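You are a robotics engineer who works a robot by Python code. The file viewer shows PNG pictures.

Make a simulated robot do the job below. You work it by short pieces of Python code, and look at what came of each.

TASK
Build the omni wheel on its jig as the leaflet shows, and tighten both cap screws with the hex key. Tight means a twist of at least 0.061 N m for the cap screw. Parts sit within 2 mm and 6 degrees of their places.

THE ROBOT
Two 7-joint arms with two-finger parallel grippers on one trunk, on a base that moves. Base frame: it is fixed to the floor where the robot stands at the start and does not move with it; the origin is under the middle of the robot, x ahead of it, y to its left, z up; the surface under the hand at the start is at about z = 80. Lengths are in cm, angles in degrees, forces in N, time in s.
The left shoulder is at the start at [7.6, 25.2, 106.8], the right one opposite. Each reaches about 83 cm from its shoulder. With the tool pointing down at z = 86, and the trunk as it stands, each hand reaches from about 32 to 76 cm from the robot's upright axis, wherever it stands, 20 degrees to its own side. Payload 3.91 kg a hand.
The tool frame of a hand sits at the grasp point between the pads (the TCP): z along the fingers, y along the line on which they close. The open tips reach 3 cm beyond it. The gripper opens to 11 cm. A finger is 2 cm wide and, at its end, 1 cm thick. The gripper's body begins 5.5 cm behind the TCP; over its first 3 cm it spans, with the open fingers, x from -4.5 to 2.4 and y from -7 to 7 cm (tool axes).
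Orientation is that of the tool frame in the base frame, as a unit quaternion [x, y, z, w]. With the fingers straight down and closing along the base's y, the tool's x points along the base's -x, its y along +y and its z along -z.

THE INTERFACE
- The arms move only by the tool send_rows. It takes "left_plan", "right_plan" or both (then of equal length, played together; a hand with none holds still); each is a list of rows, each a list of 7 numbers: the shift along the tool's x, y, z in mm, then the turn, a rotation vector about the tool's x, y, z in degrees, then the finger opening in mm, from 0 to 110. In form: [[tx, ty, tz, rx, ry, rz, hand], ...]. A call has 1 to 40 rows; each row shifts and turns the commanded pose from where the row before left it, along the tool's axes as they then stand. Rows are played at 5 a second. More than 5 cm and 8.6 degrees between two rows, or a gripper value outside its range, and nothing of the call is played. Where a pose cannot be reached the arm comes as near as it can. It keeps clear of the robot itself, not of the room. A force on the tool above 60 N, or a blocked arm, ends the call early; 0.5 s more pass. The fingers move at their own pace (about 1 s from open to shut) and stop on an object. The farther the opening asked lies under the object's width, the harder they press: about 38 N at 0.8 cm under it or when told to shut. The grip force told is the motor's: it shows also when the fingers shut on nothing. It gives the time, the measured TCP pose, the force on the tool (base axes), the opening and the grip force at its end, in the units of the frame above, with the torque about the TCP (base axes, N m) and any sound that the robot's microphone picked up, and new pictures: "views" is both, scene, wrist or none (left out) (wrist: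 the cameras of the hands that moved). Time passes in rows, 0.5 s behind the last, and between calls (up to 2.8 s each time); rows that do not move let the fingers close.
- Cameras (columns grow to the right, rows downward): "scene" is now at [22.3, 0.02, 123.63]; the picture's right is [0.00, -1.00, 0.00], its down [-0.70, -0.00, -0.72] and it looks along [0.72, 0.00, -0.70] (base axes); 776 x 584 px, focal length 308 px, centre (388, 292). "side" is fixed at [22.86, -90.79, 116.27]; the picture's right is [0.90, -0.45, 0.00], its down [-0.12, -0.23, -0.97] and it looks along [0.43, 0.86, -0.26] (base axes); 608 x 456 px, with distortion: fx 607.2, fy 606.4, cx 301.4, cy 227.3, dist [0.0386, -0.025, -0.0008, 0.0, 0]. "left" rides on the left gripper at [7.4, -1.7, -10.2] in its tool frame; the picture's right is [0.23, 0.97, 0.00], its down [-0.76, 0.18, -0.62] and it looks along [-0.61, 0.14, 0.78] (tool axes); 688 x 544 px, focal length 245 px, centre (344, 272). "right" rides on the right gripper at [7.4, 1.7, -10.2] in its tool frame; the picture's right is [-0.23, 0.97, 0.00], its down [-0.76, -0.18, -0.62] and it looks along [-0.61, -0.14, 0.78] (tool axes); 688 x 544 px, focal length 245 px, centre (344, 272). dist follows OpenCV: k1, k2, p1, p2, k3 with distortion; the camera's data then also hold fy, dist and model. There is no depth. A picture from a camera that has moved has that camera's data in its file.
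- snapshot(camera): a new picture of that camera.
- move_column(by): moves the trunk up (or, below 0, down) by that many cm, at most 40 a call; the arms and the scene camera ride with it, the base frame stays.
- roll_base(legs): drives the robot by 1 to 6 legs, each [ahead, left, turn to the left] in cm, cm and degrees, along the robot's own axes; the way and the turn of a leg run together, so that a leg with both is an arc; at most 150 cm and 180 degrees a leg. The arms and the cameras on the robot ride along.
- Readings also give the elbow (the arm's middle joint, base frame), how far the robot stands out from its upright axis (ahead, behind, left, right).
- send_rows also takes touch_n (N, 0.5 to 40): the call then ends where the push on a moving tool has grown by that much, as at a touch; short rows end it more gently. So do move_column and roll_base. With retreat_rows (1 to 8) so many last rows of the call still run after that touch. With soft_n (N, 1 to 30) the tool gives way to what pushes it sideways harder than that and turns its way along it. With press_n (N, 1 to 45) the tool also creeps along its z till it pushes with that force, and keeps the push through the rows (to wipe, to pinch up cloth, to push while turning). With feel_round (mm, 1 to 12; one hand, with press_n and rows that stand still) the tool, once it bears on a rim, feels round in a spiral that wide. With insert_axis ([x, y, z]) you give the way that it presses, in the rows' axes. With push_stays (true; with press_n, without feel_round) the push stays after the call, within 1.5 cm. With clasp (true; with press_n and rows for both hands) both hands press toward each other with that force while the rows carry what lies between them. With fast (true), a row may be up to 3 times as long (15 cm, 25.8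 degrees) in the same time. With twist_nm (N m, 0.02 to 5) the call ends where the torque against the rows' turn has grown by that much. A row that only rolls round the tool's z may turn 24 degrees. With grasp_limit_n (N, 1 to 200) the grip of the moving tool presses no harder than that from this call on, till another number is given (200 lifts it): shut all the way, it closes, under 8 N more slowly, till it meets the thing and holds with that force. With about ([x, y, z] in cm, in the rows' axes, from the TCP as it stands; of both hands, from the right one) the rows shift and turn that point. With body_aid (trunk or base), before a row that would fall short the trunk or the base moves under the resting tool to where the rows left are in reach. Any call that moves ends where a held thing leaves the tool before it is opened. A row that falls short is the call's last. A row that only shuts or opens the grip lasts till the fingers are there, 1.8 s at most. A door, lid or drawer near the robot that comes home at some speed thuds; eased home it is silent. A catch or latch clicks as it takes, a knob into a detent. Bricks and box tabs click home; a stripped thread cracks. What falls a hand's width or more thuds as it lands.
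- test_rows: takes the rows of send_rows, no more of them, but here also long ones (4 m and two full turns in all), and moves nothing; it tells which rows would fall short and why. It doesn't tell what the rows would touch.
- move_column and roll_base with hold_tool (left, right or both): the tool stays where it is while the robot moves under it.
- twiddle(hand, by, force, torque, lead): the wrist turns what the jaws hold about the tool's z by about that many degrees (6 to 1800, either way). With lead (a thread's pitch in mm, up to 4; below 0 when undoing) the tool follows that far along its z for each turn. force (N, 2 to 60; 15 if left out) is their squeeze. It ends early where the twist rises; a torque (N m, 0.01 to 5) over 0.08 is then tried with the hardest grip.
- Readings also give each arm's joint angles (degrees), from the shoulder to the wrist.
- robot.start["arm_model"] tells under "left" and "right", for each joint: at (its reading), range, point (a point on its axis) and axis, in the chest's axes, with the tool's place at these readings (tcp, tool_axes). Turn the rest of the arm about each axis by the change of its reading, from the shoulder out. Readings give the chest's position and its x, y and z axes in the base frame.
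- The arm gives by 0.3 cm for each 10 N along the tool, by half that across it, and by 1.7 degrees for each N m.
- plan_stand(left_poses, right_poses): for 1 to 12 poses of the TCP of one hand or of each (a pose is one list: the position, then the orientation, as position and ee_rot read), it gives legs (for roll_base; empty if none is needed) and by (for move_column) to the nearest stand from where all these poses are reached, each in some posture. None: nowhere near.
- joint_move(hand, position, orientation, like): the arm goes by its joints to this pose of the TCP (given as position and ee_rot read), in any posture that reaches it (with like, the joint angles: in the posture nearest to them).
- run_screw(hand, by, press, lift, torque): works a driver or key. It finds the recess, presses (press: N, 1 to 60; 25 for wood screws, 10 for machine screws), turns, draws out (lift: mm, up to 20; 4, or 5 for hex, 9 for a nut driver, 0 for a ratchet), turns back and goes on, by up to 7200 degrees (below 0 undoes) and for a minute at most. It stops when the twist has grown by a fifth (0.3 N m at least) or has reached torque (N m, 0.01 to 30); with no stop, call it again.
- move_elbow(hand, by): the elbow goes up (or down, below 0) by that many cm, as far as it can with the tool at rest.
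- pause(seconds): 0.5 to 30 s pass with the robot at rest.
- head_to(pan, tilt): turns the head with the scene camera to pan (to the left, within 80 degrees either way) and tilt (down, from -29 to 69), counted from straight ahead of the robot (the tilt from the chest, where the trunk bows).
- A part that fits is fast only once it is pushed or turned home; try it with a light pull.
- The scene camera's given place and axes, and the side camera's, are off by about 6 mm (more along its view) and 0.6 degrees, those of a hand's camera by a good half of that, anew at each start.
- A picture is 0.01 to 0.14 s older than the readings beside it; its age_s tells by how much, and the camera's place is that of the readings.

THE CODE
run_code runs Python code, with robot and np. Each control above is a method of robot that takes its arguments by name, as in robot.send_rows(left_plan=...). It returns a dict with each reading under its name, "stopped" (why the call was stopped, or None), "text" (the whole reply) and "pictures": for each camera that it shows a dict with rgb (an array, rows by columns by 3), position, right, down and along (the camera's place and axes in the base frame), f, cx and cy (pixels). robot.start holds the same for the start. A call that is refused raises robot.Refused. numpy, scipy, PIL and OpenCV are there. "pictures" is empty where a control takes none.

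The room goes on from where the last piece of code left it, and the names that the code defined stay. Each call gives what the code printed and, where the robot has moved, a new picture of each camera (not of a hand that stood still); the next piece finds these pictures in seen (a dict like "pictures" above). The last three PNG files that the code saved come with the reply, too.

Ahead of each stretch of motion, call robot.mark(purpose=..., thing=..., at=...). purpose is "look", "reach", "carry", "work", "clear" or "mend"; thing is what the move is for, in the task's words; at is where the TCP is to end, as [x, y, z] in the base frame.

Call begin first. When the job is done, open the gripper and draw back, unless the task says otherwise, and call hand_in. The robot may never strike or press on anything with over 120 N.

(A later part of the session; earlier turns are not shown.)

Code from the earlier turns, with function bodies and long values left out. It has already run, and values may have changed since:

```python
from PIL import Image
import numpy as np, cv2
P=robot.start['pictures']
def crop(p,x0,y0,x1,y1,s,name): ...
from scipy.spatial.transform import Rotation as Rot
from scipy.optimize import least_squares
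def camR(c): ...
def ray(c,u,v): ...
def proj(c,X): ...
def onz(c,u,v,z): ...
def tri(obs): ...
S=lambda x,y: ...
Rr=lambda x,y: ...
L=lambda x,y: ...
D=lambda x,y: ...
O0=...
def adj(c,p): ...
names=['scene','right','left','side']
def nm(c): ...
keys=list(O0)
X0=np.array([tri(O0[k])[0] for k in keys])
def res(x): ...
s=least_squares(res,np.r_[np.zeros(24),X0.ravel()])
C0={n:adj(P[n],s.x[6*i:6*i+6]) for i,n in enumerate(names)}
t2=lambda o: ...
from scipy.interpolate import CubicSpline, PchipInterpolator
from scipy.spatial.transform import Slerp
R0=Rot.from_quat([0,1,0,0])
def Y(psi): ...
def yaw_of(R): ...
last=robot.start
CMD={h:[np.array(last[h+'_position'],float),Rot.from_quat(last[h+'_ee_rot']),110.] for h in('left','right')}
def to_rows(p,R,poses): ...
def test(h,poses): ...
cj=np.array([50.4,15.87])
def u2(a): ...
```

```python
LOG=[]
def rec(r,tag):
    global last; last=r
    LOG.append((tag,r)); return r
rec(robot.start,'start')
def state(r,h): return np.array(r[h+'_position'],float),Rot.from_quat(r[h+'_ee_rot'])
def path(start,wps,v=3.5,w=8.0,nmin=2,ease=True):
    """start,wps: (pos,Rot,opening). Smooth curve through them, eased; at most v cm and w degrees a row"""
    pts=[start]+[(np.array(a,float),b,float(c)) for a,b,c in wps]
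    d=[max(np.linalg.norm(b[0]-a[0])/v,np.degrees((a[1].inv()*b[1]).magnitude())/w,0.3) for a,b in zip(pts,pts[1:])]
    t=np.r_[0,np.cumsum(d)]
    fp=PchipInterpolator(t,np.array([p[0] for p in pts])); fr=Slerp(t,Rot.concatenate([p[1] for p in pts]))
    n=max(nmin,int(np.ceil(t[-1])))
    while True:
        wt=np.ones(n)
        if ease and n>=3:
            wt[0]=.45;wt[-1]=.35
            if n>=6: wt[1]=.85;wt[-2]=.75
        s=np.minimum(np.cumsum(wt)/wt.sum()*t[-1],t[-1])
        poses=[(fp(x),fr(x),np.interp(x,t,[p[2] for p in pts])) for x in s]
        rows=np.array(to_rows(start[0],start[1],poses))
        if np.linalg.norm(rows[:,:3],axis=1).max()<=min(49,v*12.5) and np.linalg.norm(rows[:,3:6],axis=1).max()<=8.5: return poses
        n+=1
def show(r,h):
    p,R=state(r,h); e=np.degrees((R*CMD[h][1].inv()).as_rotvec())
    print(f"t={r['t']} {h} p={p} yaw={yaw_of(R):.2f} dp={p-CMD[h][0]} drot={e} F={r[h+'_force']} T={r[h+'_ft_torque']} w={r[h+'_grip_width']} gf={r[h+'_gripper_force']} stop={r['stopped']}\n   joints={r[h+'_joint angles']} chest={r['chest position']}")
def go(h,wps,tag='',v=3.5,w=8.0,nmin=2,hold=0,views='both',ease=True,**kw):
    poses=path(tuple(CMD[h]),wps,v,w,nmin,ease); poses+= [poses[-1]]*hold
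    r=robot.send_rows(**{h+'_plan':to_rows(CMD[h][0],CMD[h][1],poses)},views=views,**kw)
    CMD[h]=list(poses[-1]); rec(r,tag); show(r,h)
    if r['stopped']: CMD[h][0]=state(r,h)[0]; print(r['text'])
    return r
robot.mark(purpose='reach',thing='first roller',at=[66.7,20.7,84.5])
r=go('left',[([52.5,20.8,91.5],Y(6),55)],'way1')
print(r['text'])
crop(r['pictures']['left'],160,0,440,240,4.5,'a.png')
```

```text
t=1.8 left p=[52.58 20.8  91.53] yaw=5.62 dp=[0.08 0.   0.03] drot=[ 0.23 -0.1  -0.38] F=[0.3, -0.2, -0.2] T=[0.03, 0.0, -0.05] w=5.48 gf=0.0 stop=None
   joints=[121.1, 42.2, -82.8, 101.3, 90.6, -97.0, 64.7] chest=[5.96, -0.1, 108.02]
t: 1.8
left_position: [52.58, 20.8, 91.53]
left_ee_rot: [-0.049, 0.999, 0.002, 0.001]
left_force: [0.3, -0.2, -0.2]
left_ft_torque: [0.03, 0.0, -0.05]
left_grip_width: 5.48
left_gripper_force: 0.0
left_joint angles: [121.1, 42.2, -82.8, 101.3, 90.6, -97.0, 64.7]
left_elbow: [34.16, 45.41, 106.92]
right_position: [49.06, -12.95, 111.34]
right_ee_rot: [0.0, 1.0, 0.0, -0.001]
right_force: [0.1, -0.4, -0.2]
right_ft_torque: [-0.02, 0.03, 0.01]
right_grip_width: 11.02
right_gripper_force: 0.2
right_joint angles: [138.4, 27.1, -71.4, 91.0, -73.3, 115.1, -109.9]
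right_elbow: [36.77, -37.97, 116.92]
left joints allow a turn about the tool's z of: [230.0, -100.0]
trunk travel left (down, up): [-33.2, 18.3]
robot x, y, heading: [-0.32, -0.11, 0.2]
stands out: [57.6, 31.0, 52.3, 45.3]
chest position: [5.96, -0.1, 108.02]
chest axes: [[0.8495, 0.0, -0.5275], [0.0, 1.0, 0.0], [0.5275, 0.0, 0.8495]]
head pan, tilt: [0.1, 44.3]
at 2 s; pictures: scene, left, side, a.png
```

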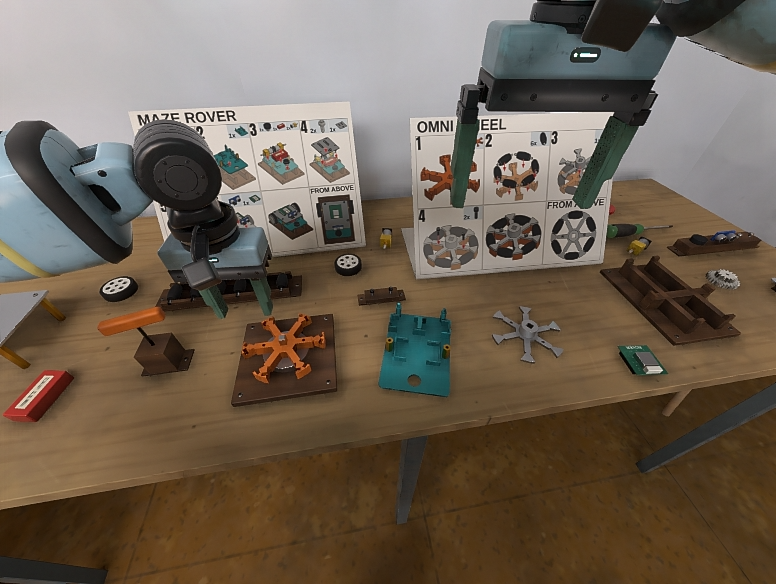

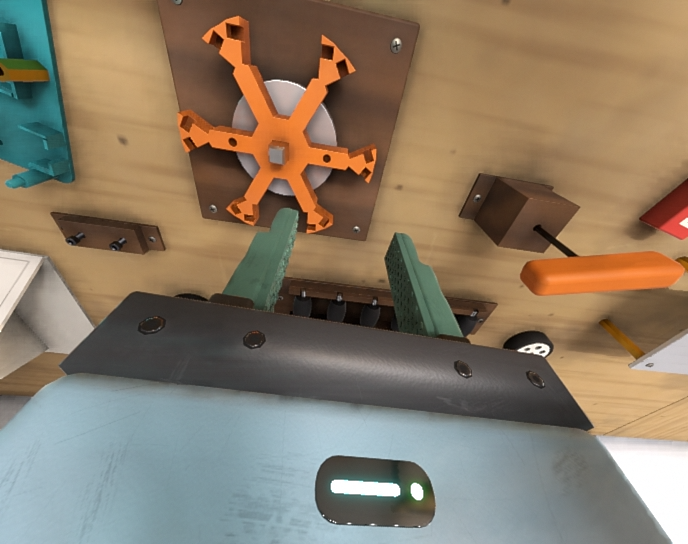

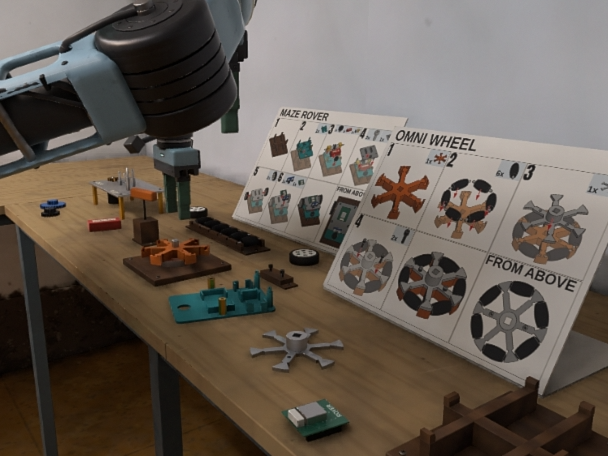

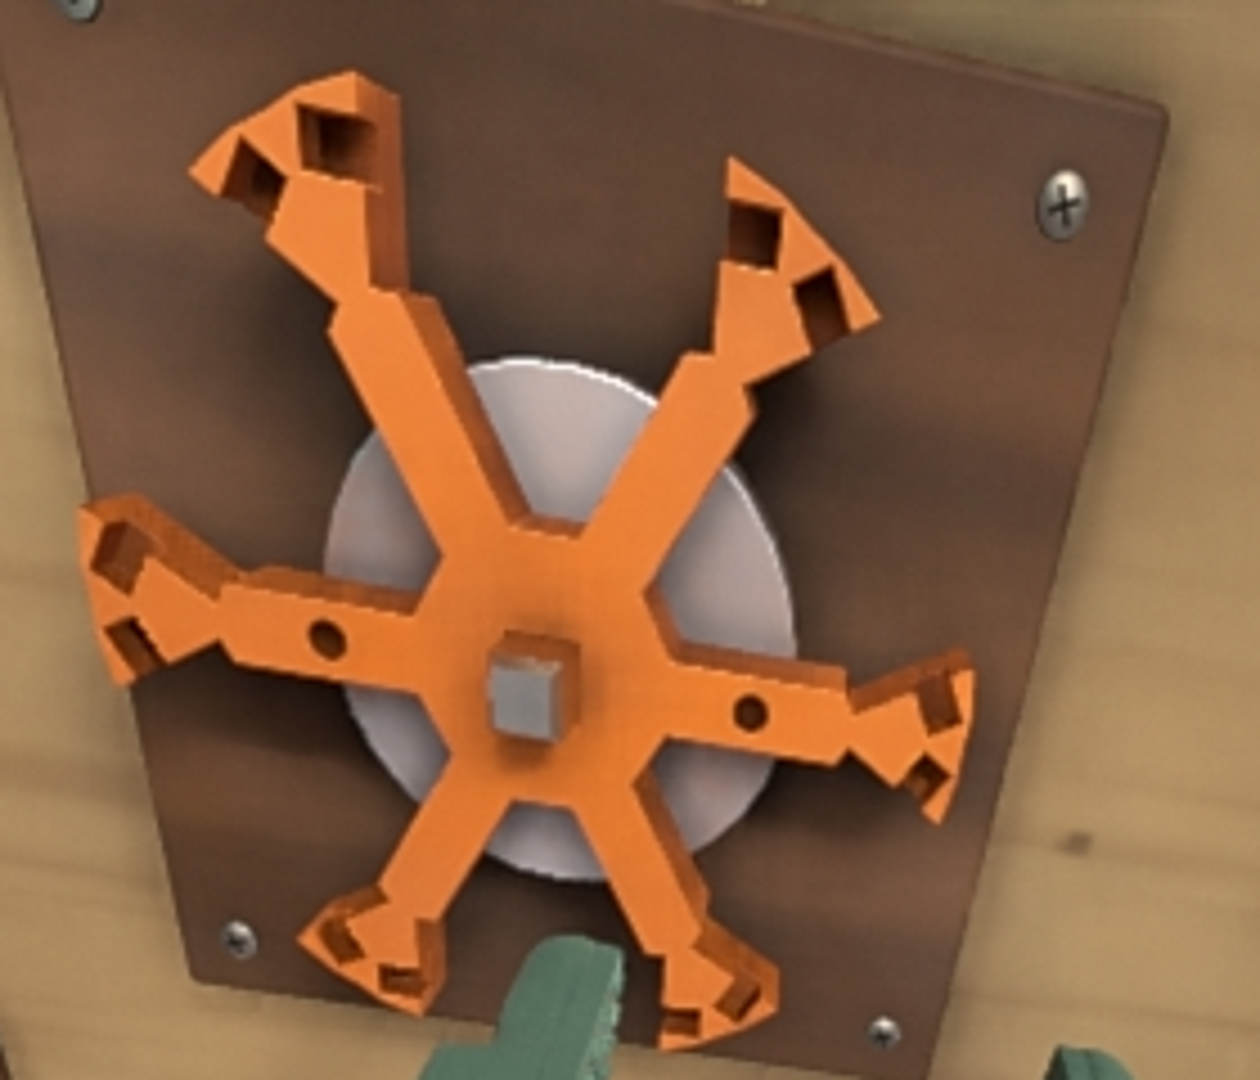

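```python
V={}
def snap(cam,n=3):
    rs=[robot.snapshot(camera=cam) for _ in range(n)]
    c=dict(rs[-1]['pictures'][cam]); c['rgb']=np.mean([q['pictures'][cam]['rgb'] for q in rs],0).round().astype(np.uint8)
    for k in('position','right','down','along'): c[k]=np.mean([q['pictures'][cam][k] for q in rs],0)
    c['cam']=cam; c['r']={k:v for k,v in rs[-1].items() if k!='pictures'}
    return c,rs
c,rs=snap('left')
np.set_printoptions(precision=4)
for q in [r['pictures']['left'],seen['left']]+[q['pictures']['left'] for q in rs]: print(q['position'],q['right'],q['along'],q.get('age_s'))
print(rs[-1]['text'])
np.set_printoptions(precision=2)
V['w1']=c; V['s0']=P['left']
def rect(c,ctr,z,half,ppc,yaw=0,gain=1,gamma=1,grid=True,name=None):
    hx,hy=(half,half) if np.isscalar(half) else half
    H,W=int(2*hx*ppc),int(2*hy*ppc)
    a,b=np.meshgrid(hx-(np.arange(H)+.5)/ppc,hy-(np.arange(W)+.5)/ppc,indexing='ij')
    xy=np.array(ctr)[None,:2]+a.reshape(-1,1)*u2(yaw)+b.reshape(-1,1)*u2(yaw+90)
    uv=proj(c,np.c_[xy,np.full(len(xy),z)]).reshape(H,W,2).astype(np.float32)-.5
    im=cv2.remap(c['rgb'],uv[...,0],uv[...,1],cv2.INTER_CUBIC)
    im=np.clip(255*gain*(im/255.)**gamma,0,255).astype(np.uint8)
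    if grid:
        ov=im.copy()
        for k in range(-int(hx),int(hx)+1):
            y=int((hx-k)*ppc); cv2.line(ov,(0,y),(W,y),(0,255,255),1); cv2.putText(ov,str(k),(2,y-2),0,.5,(255,255,255),1)
        for k in range(-int(hy),int(hy)+1):
            x=int((hy-k)*ppc); cv2.line(ov,(x,0),(x,H),(0,255,255),1); cv2.putText(ov,str(k),(x+2,14),0,.5,(255,255,255),1)
        im=cv2.addWeighted(ov,.45,im,.55,0)
    if name: Image.fromarray(im).save(name)
    return im
_=rect(c,cj,84.2,7,80,9.8,name='a.png')
crop(c,220,190,500,350,5,'b.png')
crop(c,40,195,180,265,8,'c.png')
```

```text
[ 45.29  18.23 101.74] [-0.322   0.9467  0.0043] [ 0.5907  0.2045 -0.7807] 0.039
[ 45.29  18.23 101.74] [-0.322   0.9467  0.0043] [ 0.5907  0.2045 -0.7807] 0.039
[ 45.29  18.23 101.74] [-0.322   0.9467  0.0043] [ 0.5907  0.2045 -0.7807] 0.039
[ 45.29  18.23 101.74] [-0.322   0.9467  0.0043] [ 0.5907  0.2045 -0.7807] 0.039
[ 45.29  18.23 101.74] [-0.322   0.9467  0.0043] [ 0.5907  0.2045 -0.7807] 0.039
taken
at 2 s; pictures: a.png, b.png, c.png
```

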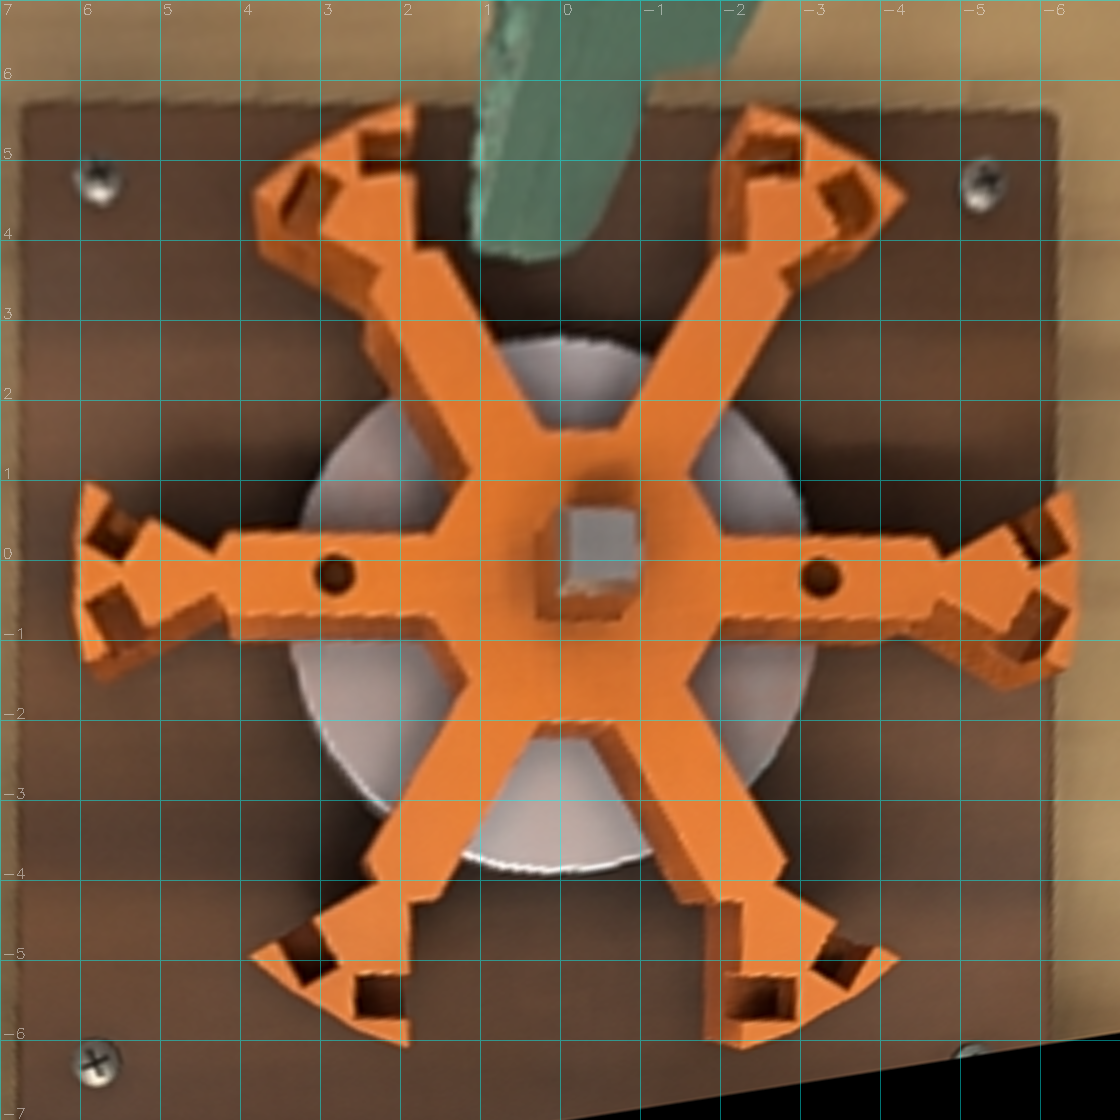

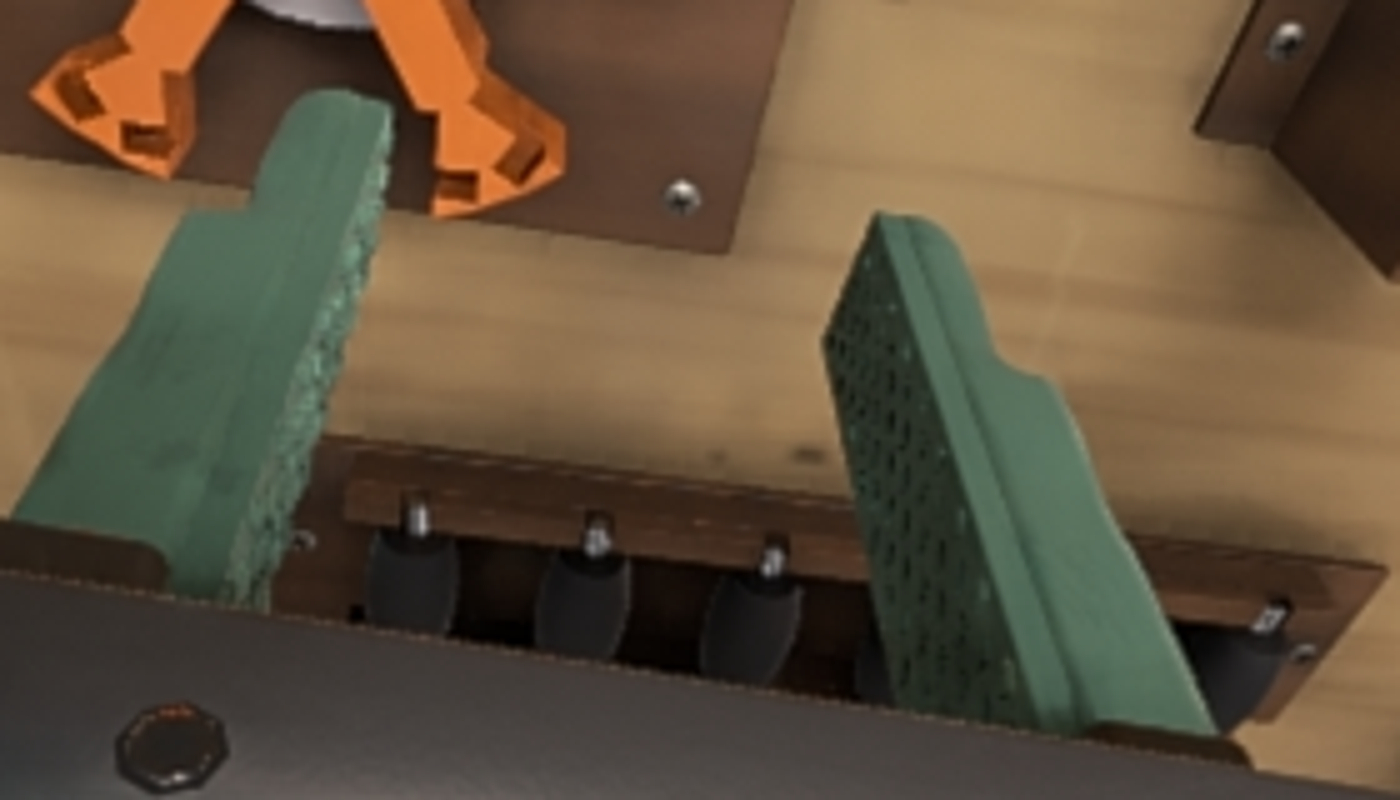

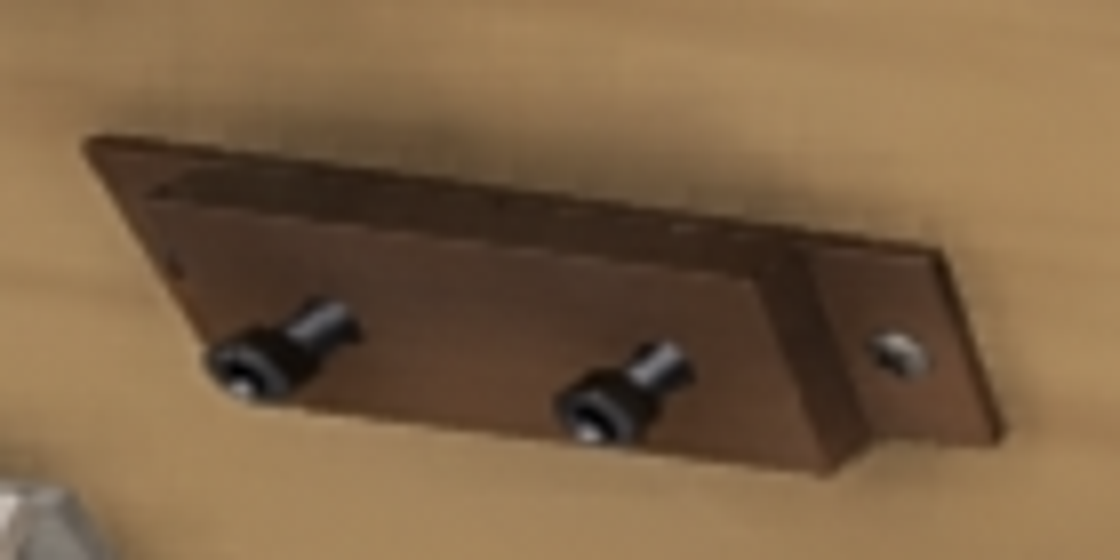

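```python
def keep(r,tag,h='left'):
    c=dict(r['pictures'][h]); c['cam']=h; c['r']={k:v for k,v in r.items() if k!='pictures'}; V[tag]=c; return c
keep(robot.start,'s0'); V['w1']['r']={k:v for k,v in r.items() if k!='pictures'}
r=go('left',[([66.6,20.6,88.0],Y(9.7),32)],'w2')
c=keep(r,'w2')
def cropg(c,x0,y0,x1,y1,s,name,gamma=.6,pts=None):
    a=(255*(c['rgb'][y0:y1,x0:x1]/255.)**gamma).astype(np.uint8)
    im=np.array(Image.fromarray(a).resize((int((x1-x0)*s),int((y1-y0)*s)),Image.BICUBIC))
    if pts is not None:
        for u,v in pts: cv2.circle(im,(int(round((u-x0)*s)),int(round((v-y0)*s))),2,(255,0,255),-1)
    if name: Image.fromarray(im).save(name)
    return im
_=cropg(c,240,120,520,300,5,'a.png')
```

```text
t=3.5 left p=[66.59 20.57 87.89] yaw=9.64 dp=[-0.01 -0.03 -0.11] drot=[-0.01  0.11 -0.06] F=[-0.4, 0.8, 0.1] T=[-0.03, 0.02, -0.03] w=3.08 gf=0.1 stop=None
   joints=[119.6, 22.6, -84.7, 56.5, 85.9, -92.6, 43.5] chest=[5.96, -0.1, 107.97]
at 4 s; pictures: scene, left, side, a.png
```

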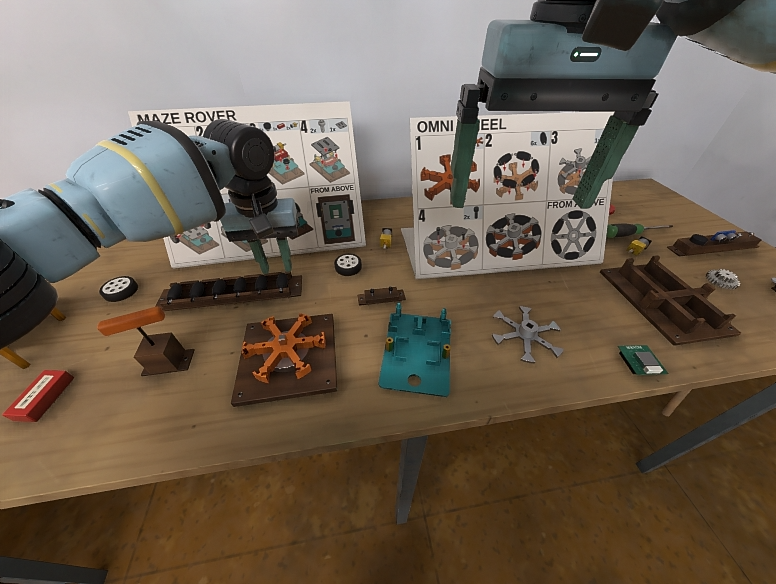

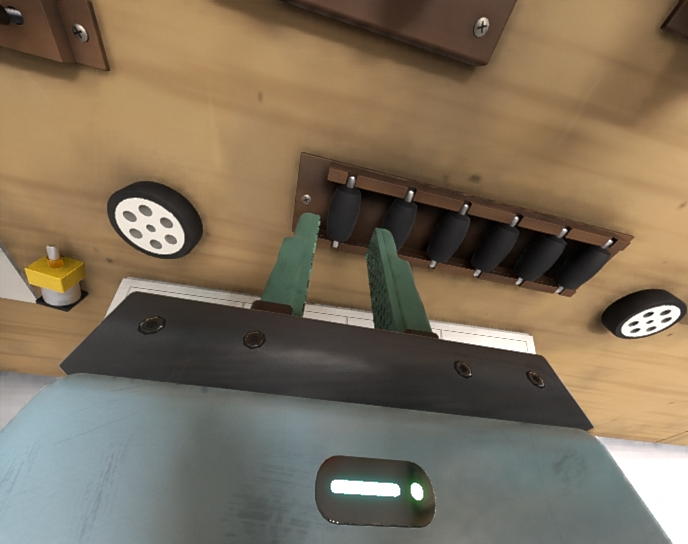

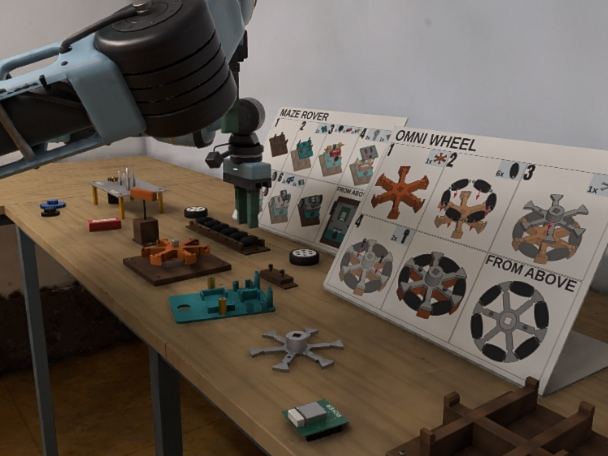

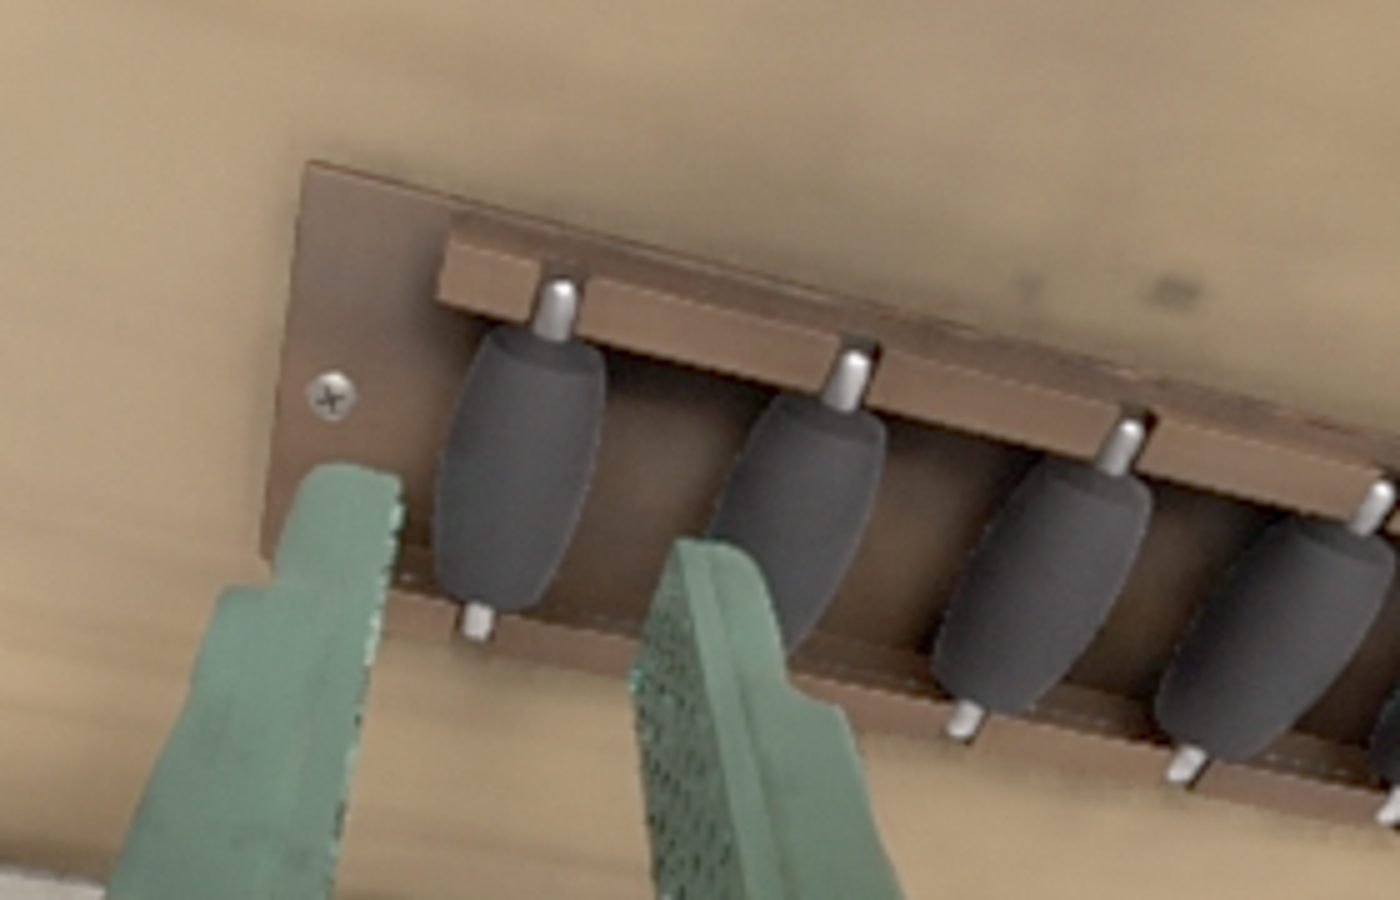

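```python
def tiles(items,name,hw=14,s=10,cols=5,gamma=.7):
    ims=[]
    for c,u,v,lab in items:
        M=np.array([[1/s,0,u-hw-.5+.5/s],[0,1/s,v-hw-.5+.5/s]])
        im=cv2.warpAffine(c['rgb'],M,(2*hw*s,2*hw*s),flags=cv2.INTER_CUBIC|cv2.WARP_INVERSE_MAP)
        im=(255*(im/255.)**gamma).astype(np.uint8); m=hw*s
        for a,b in(((m-25,m),(m-8,m)),((m+8,m),(m+25,m)),((m,m-25),(m,m-8)),((m,m+8),(m,m+25))): cv2.line(im,a,b,(255,0,255),1)
        cv2.circle(im,(m,m),1,(255,0,255),-1)
        cv2.putText(im,f"{lab} {u:.1f},{v:.1f}",(3,14),0,.5,(255,255,255),1); ims.append(im)
    while len(ims)%cols: ims.append(np.zeros_like(ims[0]))
    Image.fromarray(np.vstack([np.hstack(ims[i:i+cols]) for i in range(0,len(ims),cols)])).save(name)
FO={'A':{'s0':(438.8,242.0),'w1':(395.3,232.4),'w2':(375.2,228.0)},'B':{'s0':(425.3,266.8),'w1':(384.3,258.6),'w2':(365.7,256.0)},'C':{'s0':(247.2,199.6),'w1':(298.6,210.6),'w2':(320.3,215.4)}}
tiles([(V[t],*uv,k+t) for k in FO for t,uv in FO[k].items()],'a.png',cols=3,hw=16,s=12)
OB={'jFL':{'s0':(321.2,271),'w1':(356.4,229.4),'w2':(481.5,27.3)},
'jNL':{'s0':(321.6,198.6),'w1':(396.3,45.5)},'jFR':{'s0':(245.8,267.4),'w1':(213,208.8)},
'cFL':{'s0':(327.6,276),'w1':(365.8,240.6),'w2':(486.5,66)},
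'holeL':{'s0':(297,247.2),'w1':(326.8,158.3)},'holeR':{'s0':(254.8,245),'w1':(232.8,142)},
'bs':{'w1':(152.3,239.2),'w2':(80,32.5)},'rs':{'s0':(285.4,309.4),'w1':(280.3,298),'w2':(306.2,199.1)},
'rc':{'s0':(281.2,297.4),'w2':(301.6,152.2)},'rc2':{'s0':(419.8,304.4),'w1':(497.5,303.4),'w2':(634.5,236.5)},
'k1':{'s0':(344.4,295.8),'w1':(381.4,280.8),'w2':(474.8,178.4)},'k2':{'s0':(341,248.4),'w1':(399.2,187.3)},'k3':{'s0':(264.4,286.7),'w1':(250.5,255.5),'w2':(260,97)},
'bc':{'w1':(165,250.3),'w2':(108.5,71)}}
tiles([(V[t],*uv,k+t) for k in OB for t,uv in OB[k].items()],'b.png',cols=7,hw=10,s=10)
```

```text
at 4 s; pictures: a.png, b.png
```

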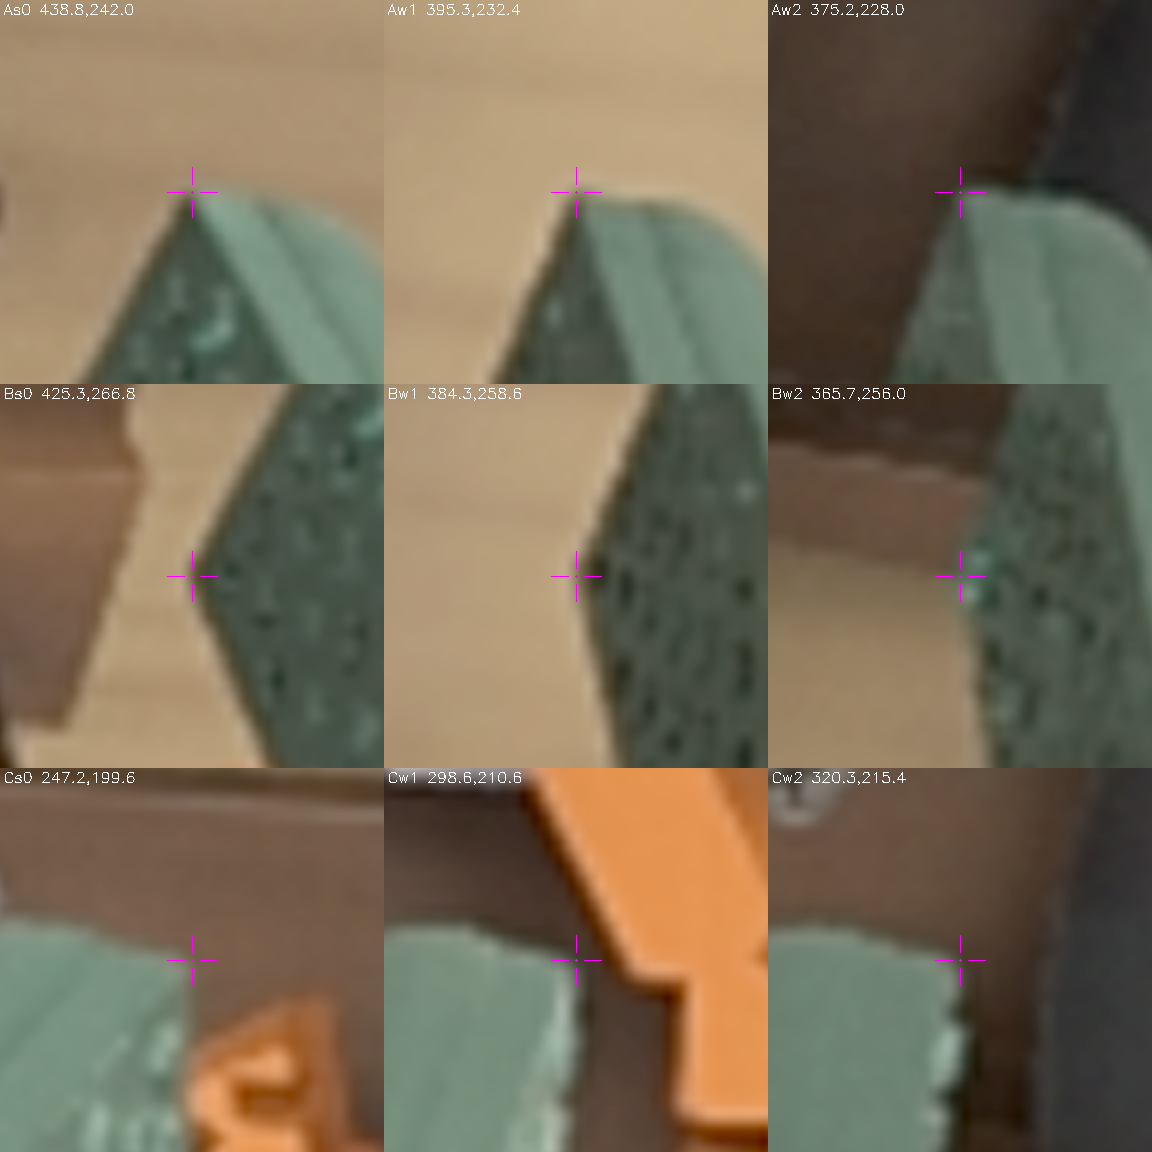

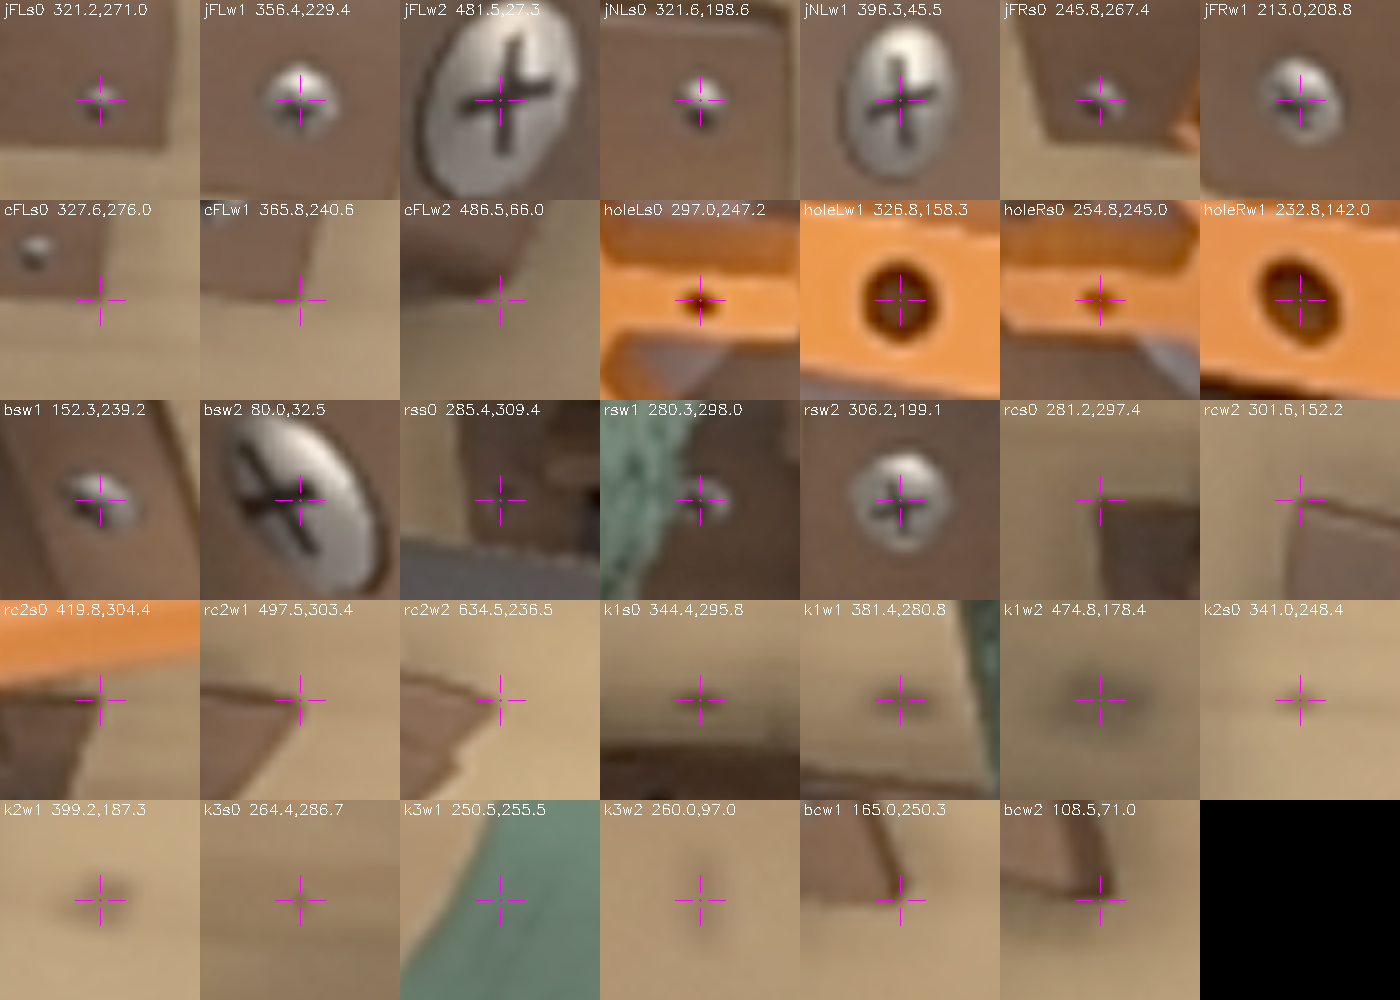

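```python
from scipy.ndimage import map_coordinates
del OB['k3']['w1'], OB['rs']['s0']
OB['jFL']['w2']=(482.4,27.2); OB['jFL']['w1']=(356.4,230.0); OB['jFL']['s0']=(321.2,271.5); OB['jNL']['s0']=(321.7,199.3); OB['jNL']['w1']=(396.5,45.9)
OB['jFR']['s0']=(245.8,267.8);OB['jFR']['w1']=(212.7,209.3);OB['cFL']['w2']=(486.6,66.2);OB['cFL']['w1']=(366.0,241.0);OB['cFL']['s0']=(327.9,276.2)
OB['bs']={'w1':(151.6,239.7),'w2':(78.2,32.7)}; OB['rs']={'w1':(280.3,298.2),'w2':(305.9,199.8)}; OB['bc']={'w1':(165.8,250.8),'w2':(109.8,71.0)}
FO['C']['s0']=(246.7,199.5); FO['A']['w1']=(395.2,232.2); FO['A']['w2']=(375.2,227.6)
def nominal(h):
    ts=[];Rs=[]
    for tag,r in LOG:
        if h in r.get('pictures',{}) and h+'_position' in r:
            p,R=state(r,h); c=r['pictures'][h]; ts.append(R.inv().apply(c['position']-p)); Rs.append(R.inv()*Rot.from_matrix(camR(c)))
    return np.mean(ts,0),Rot.concatenate(Rs).mean().as_matrix()
tn,Rn=nominal('left'); print(tn,Rn)
TC={'left':dict(position=tn,right=Rn[:,0],down=Rn[:,1],along=Rn[:,2],f=245.4,cx=344,cy=272)}
def hub_edges(sh):
    rr,hg,sw,se,Ro,hw,r0,r1=sh; E=[]
    for k in range(6):
        a=60*k; er,et=u2(a),u2(a+90)
        for s in(1,-1):
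            f=lambda r,t:r*er+s*t*et
            E+=[(f(rr-1.15,hg),f(rr-sw,hg)),(f(rr-sw,hg),f(rr-sw,se)),(f(rr-sw,se),f(rr+sw,se)),(f(rr+sw,se),f(rr+sw,hg)),(f(rr+sw,hg),f(np.sqrt(Ro**2-hg**2),hg))]
            ea,eb=u2(a+30*s),u2(a-60*s)
            E+=[(r0*ea+hw*eb,(r0+r1)/2*ea+hw*eb),((r0+r1)/2*ea+hw*eb,r1*ea+hw*eb),(f(np.sqrt(Ro**2-hg**2),hg),Ro*ea)]
    return np.array(E)
def hub3(hp,sh):
    E=hub_edges(sh); M=np.array([u2(hp[3]),u2(hp[3]+90)])
    xy=E@M+hp[:2]; return np.concatenate([xy,np.full(xy.shape[:2]+(1,),hp[2])],2)
def find_edges(c,E3,rng=2.5,fr=(.3,.5,.7),score=None,minc=25):
    im=c['rgb'].astype(float); out=[]
    a=proj(c,E3[:,0]); b=proj(c,E3[:,1]); ts=np.arange(-rng-1,rng+1.01,.25)
    for i in range(len(a)):
        d=b[i]-a[i]; Ln=np.linalg.norm(d)
        if Ln<3.5: continue
        n=np.array([-d[1],d[0]])/Ln
        for f in fr:
            q=a[i]+f*d
            if not(5<q[0]<im.shape[1]-5 and 5<q[1]<im.shape[0]-5): continue
            pts=q+ts[:,None]*n-.5
            pr=np.stack([map_coordinates(im[...,k],[pts[:,1],pts[:,0]],order=1) for k in range(3)],1)
            lum=pr@[.5,.4,.1]
            g=np.abs(lum[6:]-lum[:-6]); j=g.argmax()
            if j in(0,len(g)-1) or g[j]<minc: continue
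            if score is not None and not(score(pr[max(j-1,0)]) or score(pr[min(j+7,len(pr)-1)])): continue
            lo,hi=max(j-3,0),min(j+4,len(g)); w=np.maximum(g[lo:hi]-.6*g[j],0)
            t=(ts[3:-3][lo:hi]*w).sum()/w.sum(); out.append((i,*(q+t*n)))
    return np.array(out)
def edge_res(c,E3,ob):
    i=ob[:,0].astype(int); a=proj(c,E3[:,0])[i]; b=proj(c,E3[:,1])[i]; d=b-a; d/=np.linalg.norm(d,axis=1)[:,None]
    return (ob[:,1]-a[:,0])*-d[:,1]+(ob[:,2]-a[:,1])*d[:,0]
orange=lambda p:p[0]>150 and p[0]-p[2]>90 and p[0]-p[1]>55
SH=np.array([5.2,2.05,.27,2.7,6.2,.5,1.8,4.3])
def fit_hub(c,hp,sh=None,free=(0,1,2,3),rngs=(4,2.5,1.5)):
    sh=SH if sh is None else sh; hp=np.array(hp,float); free=list(free)
    for rng in rngs:
        ob=find_edges(c,hub3(hp,sh),rng,score=orange)
        def f(x):
            q=hp.copy(); q[free]=x; return edge_res(c,hub3(q,sh),ob)
        s=least_squares(f,hp[free],loss='cauchy',f_scale=.4); hp[free]=s.x
    return hp,ob,np.median(np.abs(s.fun))
HO={}
hp,HO['w1'],e=fit_hub(V['w1'],[50.17,15.66,84.46,9.4]); print(hp,len(HO['w1']),e)
h0=(onz(V['s0'],297,247.2,84.5)+onz(V['s0'],254.8,245,84.5))/2
hp0,HO['s0'],e=fit_hub(V['s0'],[*h0,9.4],rngs=(1.5,1.2)); print(hp0,len(HO['s0']),e)
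HE={'left':np.zeros(6)}; HP=hp.copy(); DV={}; PT={}
def BA(sp=.03,sr=.08):
    global HP,SH,FG
    vs=sorted({t for o in OB.values() for t in o}|set(HO)); ks=list(OB)
    X0=[tri([(V[t],*uv) for t,uv in OB[k].items()])[0] for k in ks]
    nv=len(vs)
    def unpack(x): return x[:6],x[6:10],x[10:18],x[18:21],x[21:21+6*nv].reshape(-1,6),x[21+6*nv:].reshape(-1,3)
    def f(x,parts=False):
        he,hp,sh,fg,dv,X=unpack(x)
        C={t:adj(adj(V[t],he),dv[i]) for i,t in enumerate(vs)}
        r1=np.concatenate([(proj(C[t],Xk)[0]-uv)/.35 for k,Xk in zip(ks,X) for t,uv in OB[k].items()])
        E3=hub3(hp,sh); r2=np.concatenate([edge_res(C[t],E3,HO[t]) for t in HO]); r2=np.sign(r2)*np.sqrt(np.log1p((r2/.4)**2))*.4/.5
        ct=adj(TC['left'],he); r3=[]
        for k,(sx,sy) in dict(A=(1,1),B=(-1,1),C=(1,-1)).items():
            for t,uv in FO[k].items():
                w=V[t]['r']['left_grip_width']; r3+=list((proj(ct,[sx*fg[0],sy*(w/2+fg[1]),fg[2]])[0]-uv)/.4)
        r4=np.r_[he[:3]/.25,he[3:]/.25,(fg-[1,0,3])/[.05,.1,.05],(dv/[sp,sp,sp,sr,sr,sr]).ravel(),(sh[6:]-[1.8,4.3])/.01]
        if parts: return r1*.35,r2*.5,np.array(r3)*.4
        return np.r_[r1,r2,r3,r4]
    s=least_squares(f,np.r_[HE['left'],HP,SH,[1,0,3],np.zeros(6*nv),np.ravel(X0)])
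    he,HP,SH,FG,dv,X=unpack(s.x); HE['left']=he
    sd=np.sqrt(np.diag(np.linalg.pinv(s.jac.T@s.jac)))
    print('he',he,'sd',sd[:6]);print('hub',HP,sd[6:10],SH);print('fg',FG,'rms',[np.sqrt(np.mean(a**2)).round(2) for a in f(s.x,True)])
    for t,d in zip(vs,dv): DV[t]=d; print(t,d)
    for k,Xk in zip(ks,X): PT[k]=Xk
    print(PT)
BA()
```

```text
[  7.41  -1.76 -10.15] [[ 0.23 -0.76 -0.61]
 [ 0.97  0.18  0.14]
 [-0.   -0.62  0.78]]
[50.16 15.65 84.46  9.42] 273 0.19976881881148012
[50.19 15.8  84.38  9.34] 188 0.15171406630095247
he [ 0.06 -0.07  0.6   0.27 -0.19 -0.3 ] sd [0.03 0.04 0.07 0.09 0.1  0.1 ]
hub [50.38 15.73 83.91  9.58] [0.05 0.03 0.1  0.11] [5.18 2.04 0.27 2.72 6.21 0.51 1.8  4.3 ]
fg [0.98 0.07 2.98] rms [np.float64(0.13), np.float64(0.18), np.float64(0.3)]
s0 [-0.01  0.   -0.01 -0.02 -0.06 -0.01]
w1 [ 0.01 -0.03  0.04  0.04  0.07  0.07]
w2 [ 0.    0.03 -0.03  0.   -0.04 -0.05]
{'jFL': array([55.58, 23.02, 81.12]), 'jNL': array([43.13, 20.9 , 81.16]), 'jFR': array([57.6 , 10.61, 81.31]), 'cFL': array([56.55, 24.36, 80.81]), 'holeL': array([49.89, 18.68, 83.79]), 'holeR': array([50.89, 12.75, 83.83]), 'bs': array([63.5 ,  4.56, 80.29]), 'rs': array([67.32, 17.87, 80.38]), 'rc': array([64.51, 16.63, 79.94]), 'rc2': array([59.97, 43.15, 80.07]), 'k1': array([61.4 , 28.35, 79.81]), 'k2': array([51.09, 25.38, 79.85]), 'k3': array([62.64, 13.47, 79.77]), 'bc': array([64.68,  5.62, 80.03])}
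at 4 s; pictures: none, as the robot has not moved
```

```python
def cal(c): return adj(c,HE[c['cam']])
c=cal(V['w2'])
pr1=np.array([66.6,20.6])
a=rect(c,pr1+4*u2(99.6),81.7,(4,7),100,9.6,gamma=.6,name='a.png')
a=rect(c,pr1+16*u2(99.6),81.7,(4,7),100,9.6,gamma=.6,name='b.png')
w2=lambda x,y:(cal(V['w2']),240+x/5,120+y/5); w1=lambda x,y:(cal(V['w1']),220+x/5,190+y/5); s0=lambda x,y:(cal(V['s0']),210+x/5,170+y/5)
print('rail top corner',tri([w2(436,300),w1(345,522),s0(402,688)]))
print('pin1',tri([w2(561,296),w1(418,512),s0(441,680)]),tri([w2(853,366),w1(598,534),s0(543,685)]),tri([w2(1128,434),w1(773,557),s0(648,692)]))
```

```text
rail top corner (array([64.96, 18.76, 81.77]), [array([0.6, 0.7]), array([ 0.8, -0.6]), array([-0.7,  0.2])])
pin1 (array([64.33, 20.19, 81.61]), [array([0.2, 0.4]), array([ 0.5, -0.5]), array([-0.4,  0.2])]) (array([63.62, 24.02, 81.7 ]), [array([-0.,  0.]), array([-0. , -0.5]), array([0. , 0.3])]) (array([62.95, 27.9 , 81.8 ]), [array([0.2, 0.2]), array([-0.1, -0.5]), array([0. , 0.2])])
at 4 s; pictures: a.png, b.png
```

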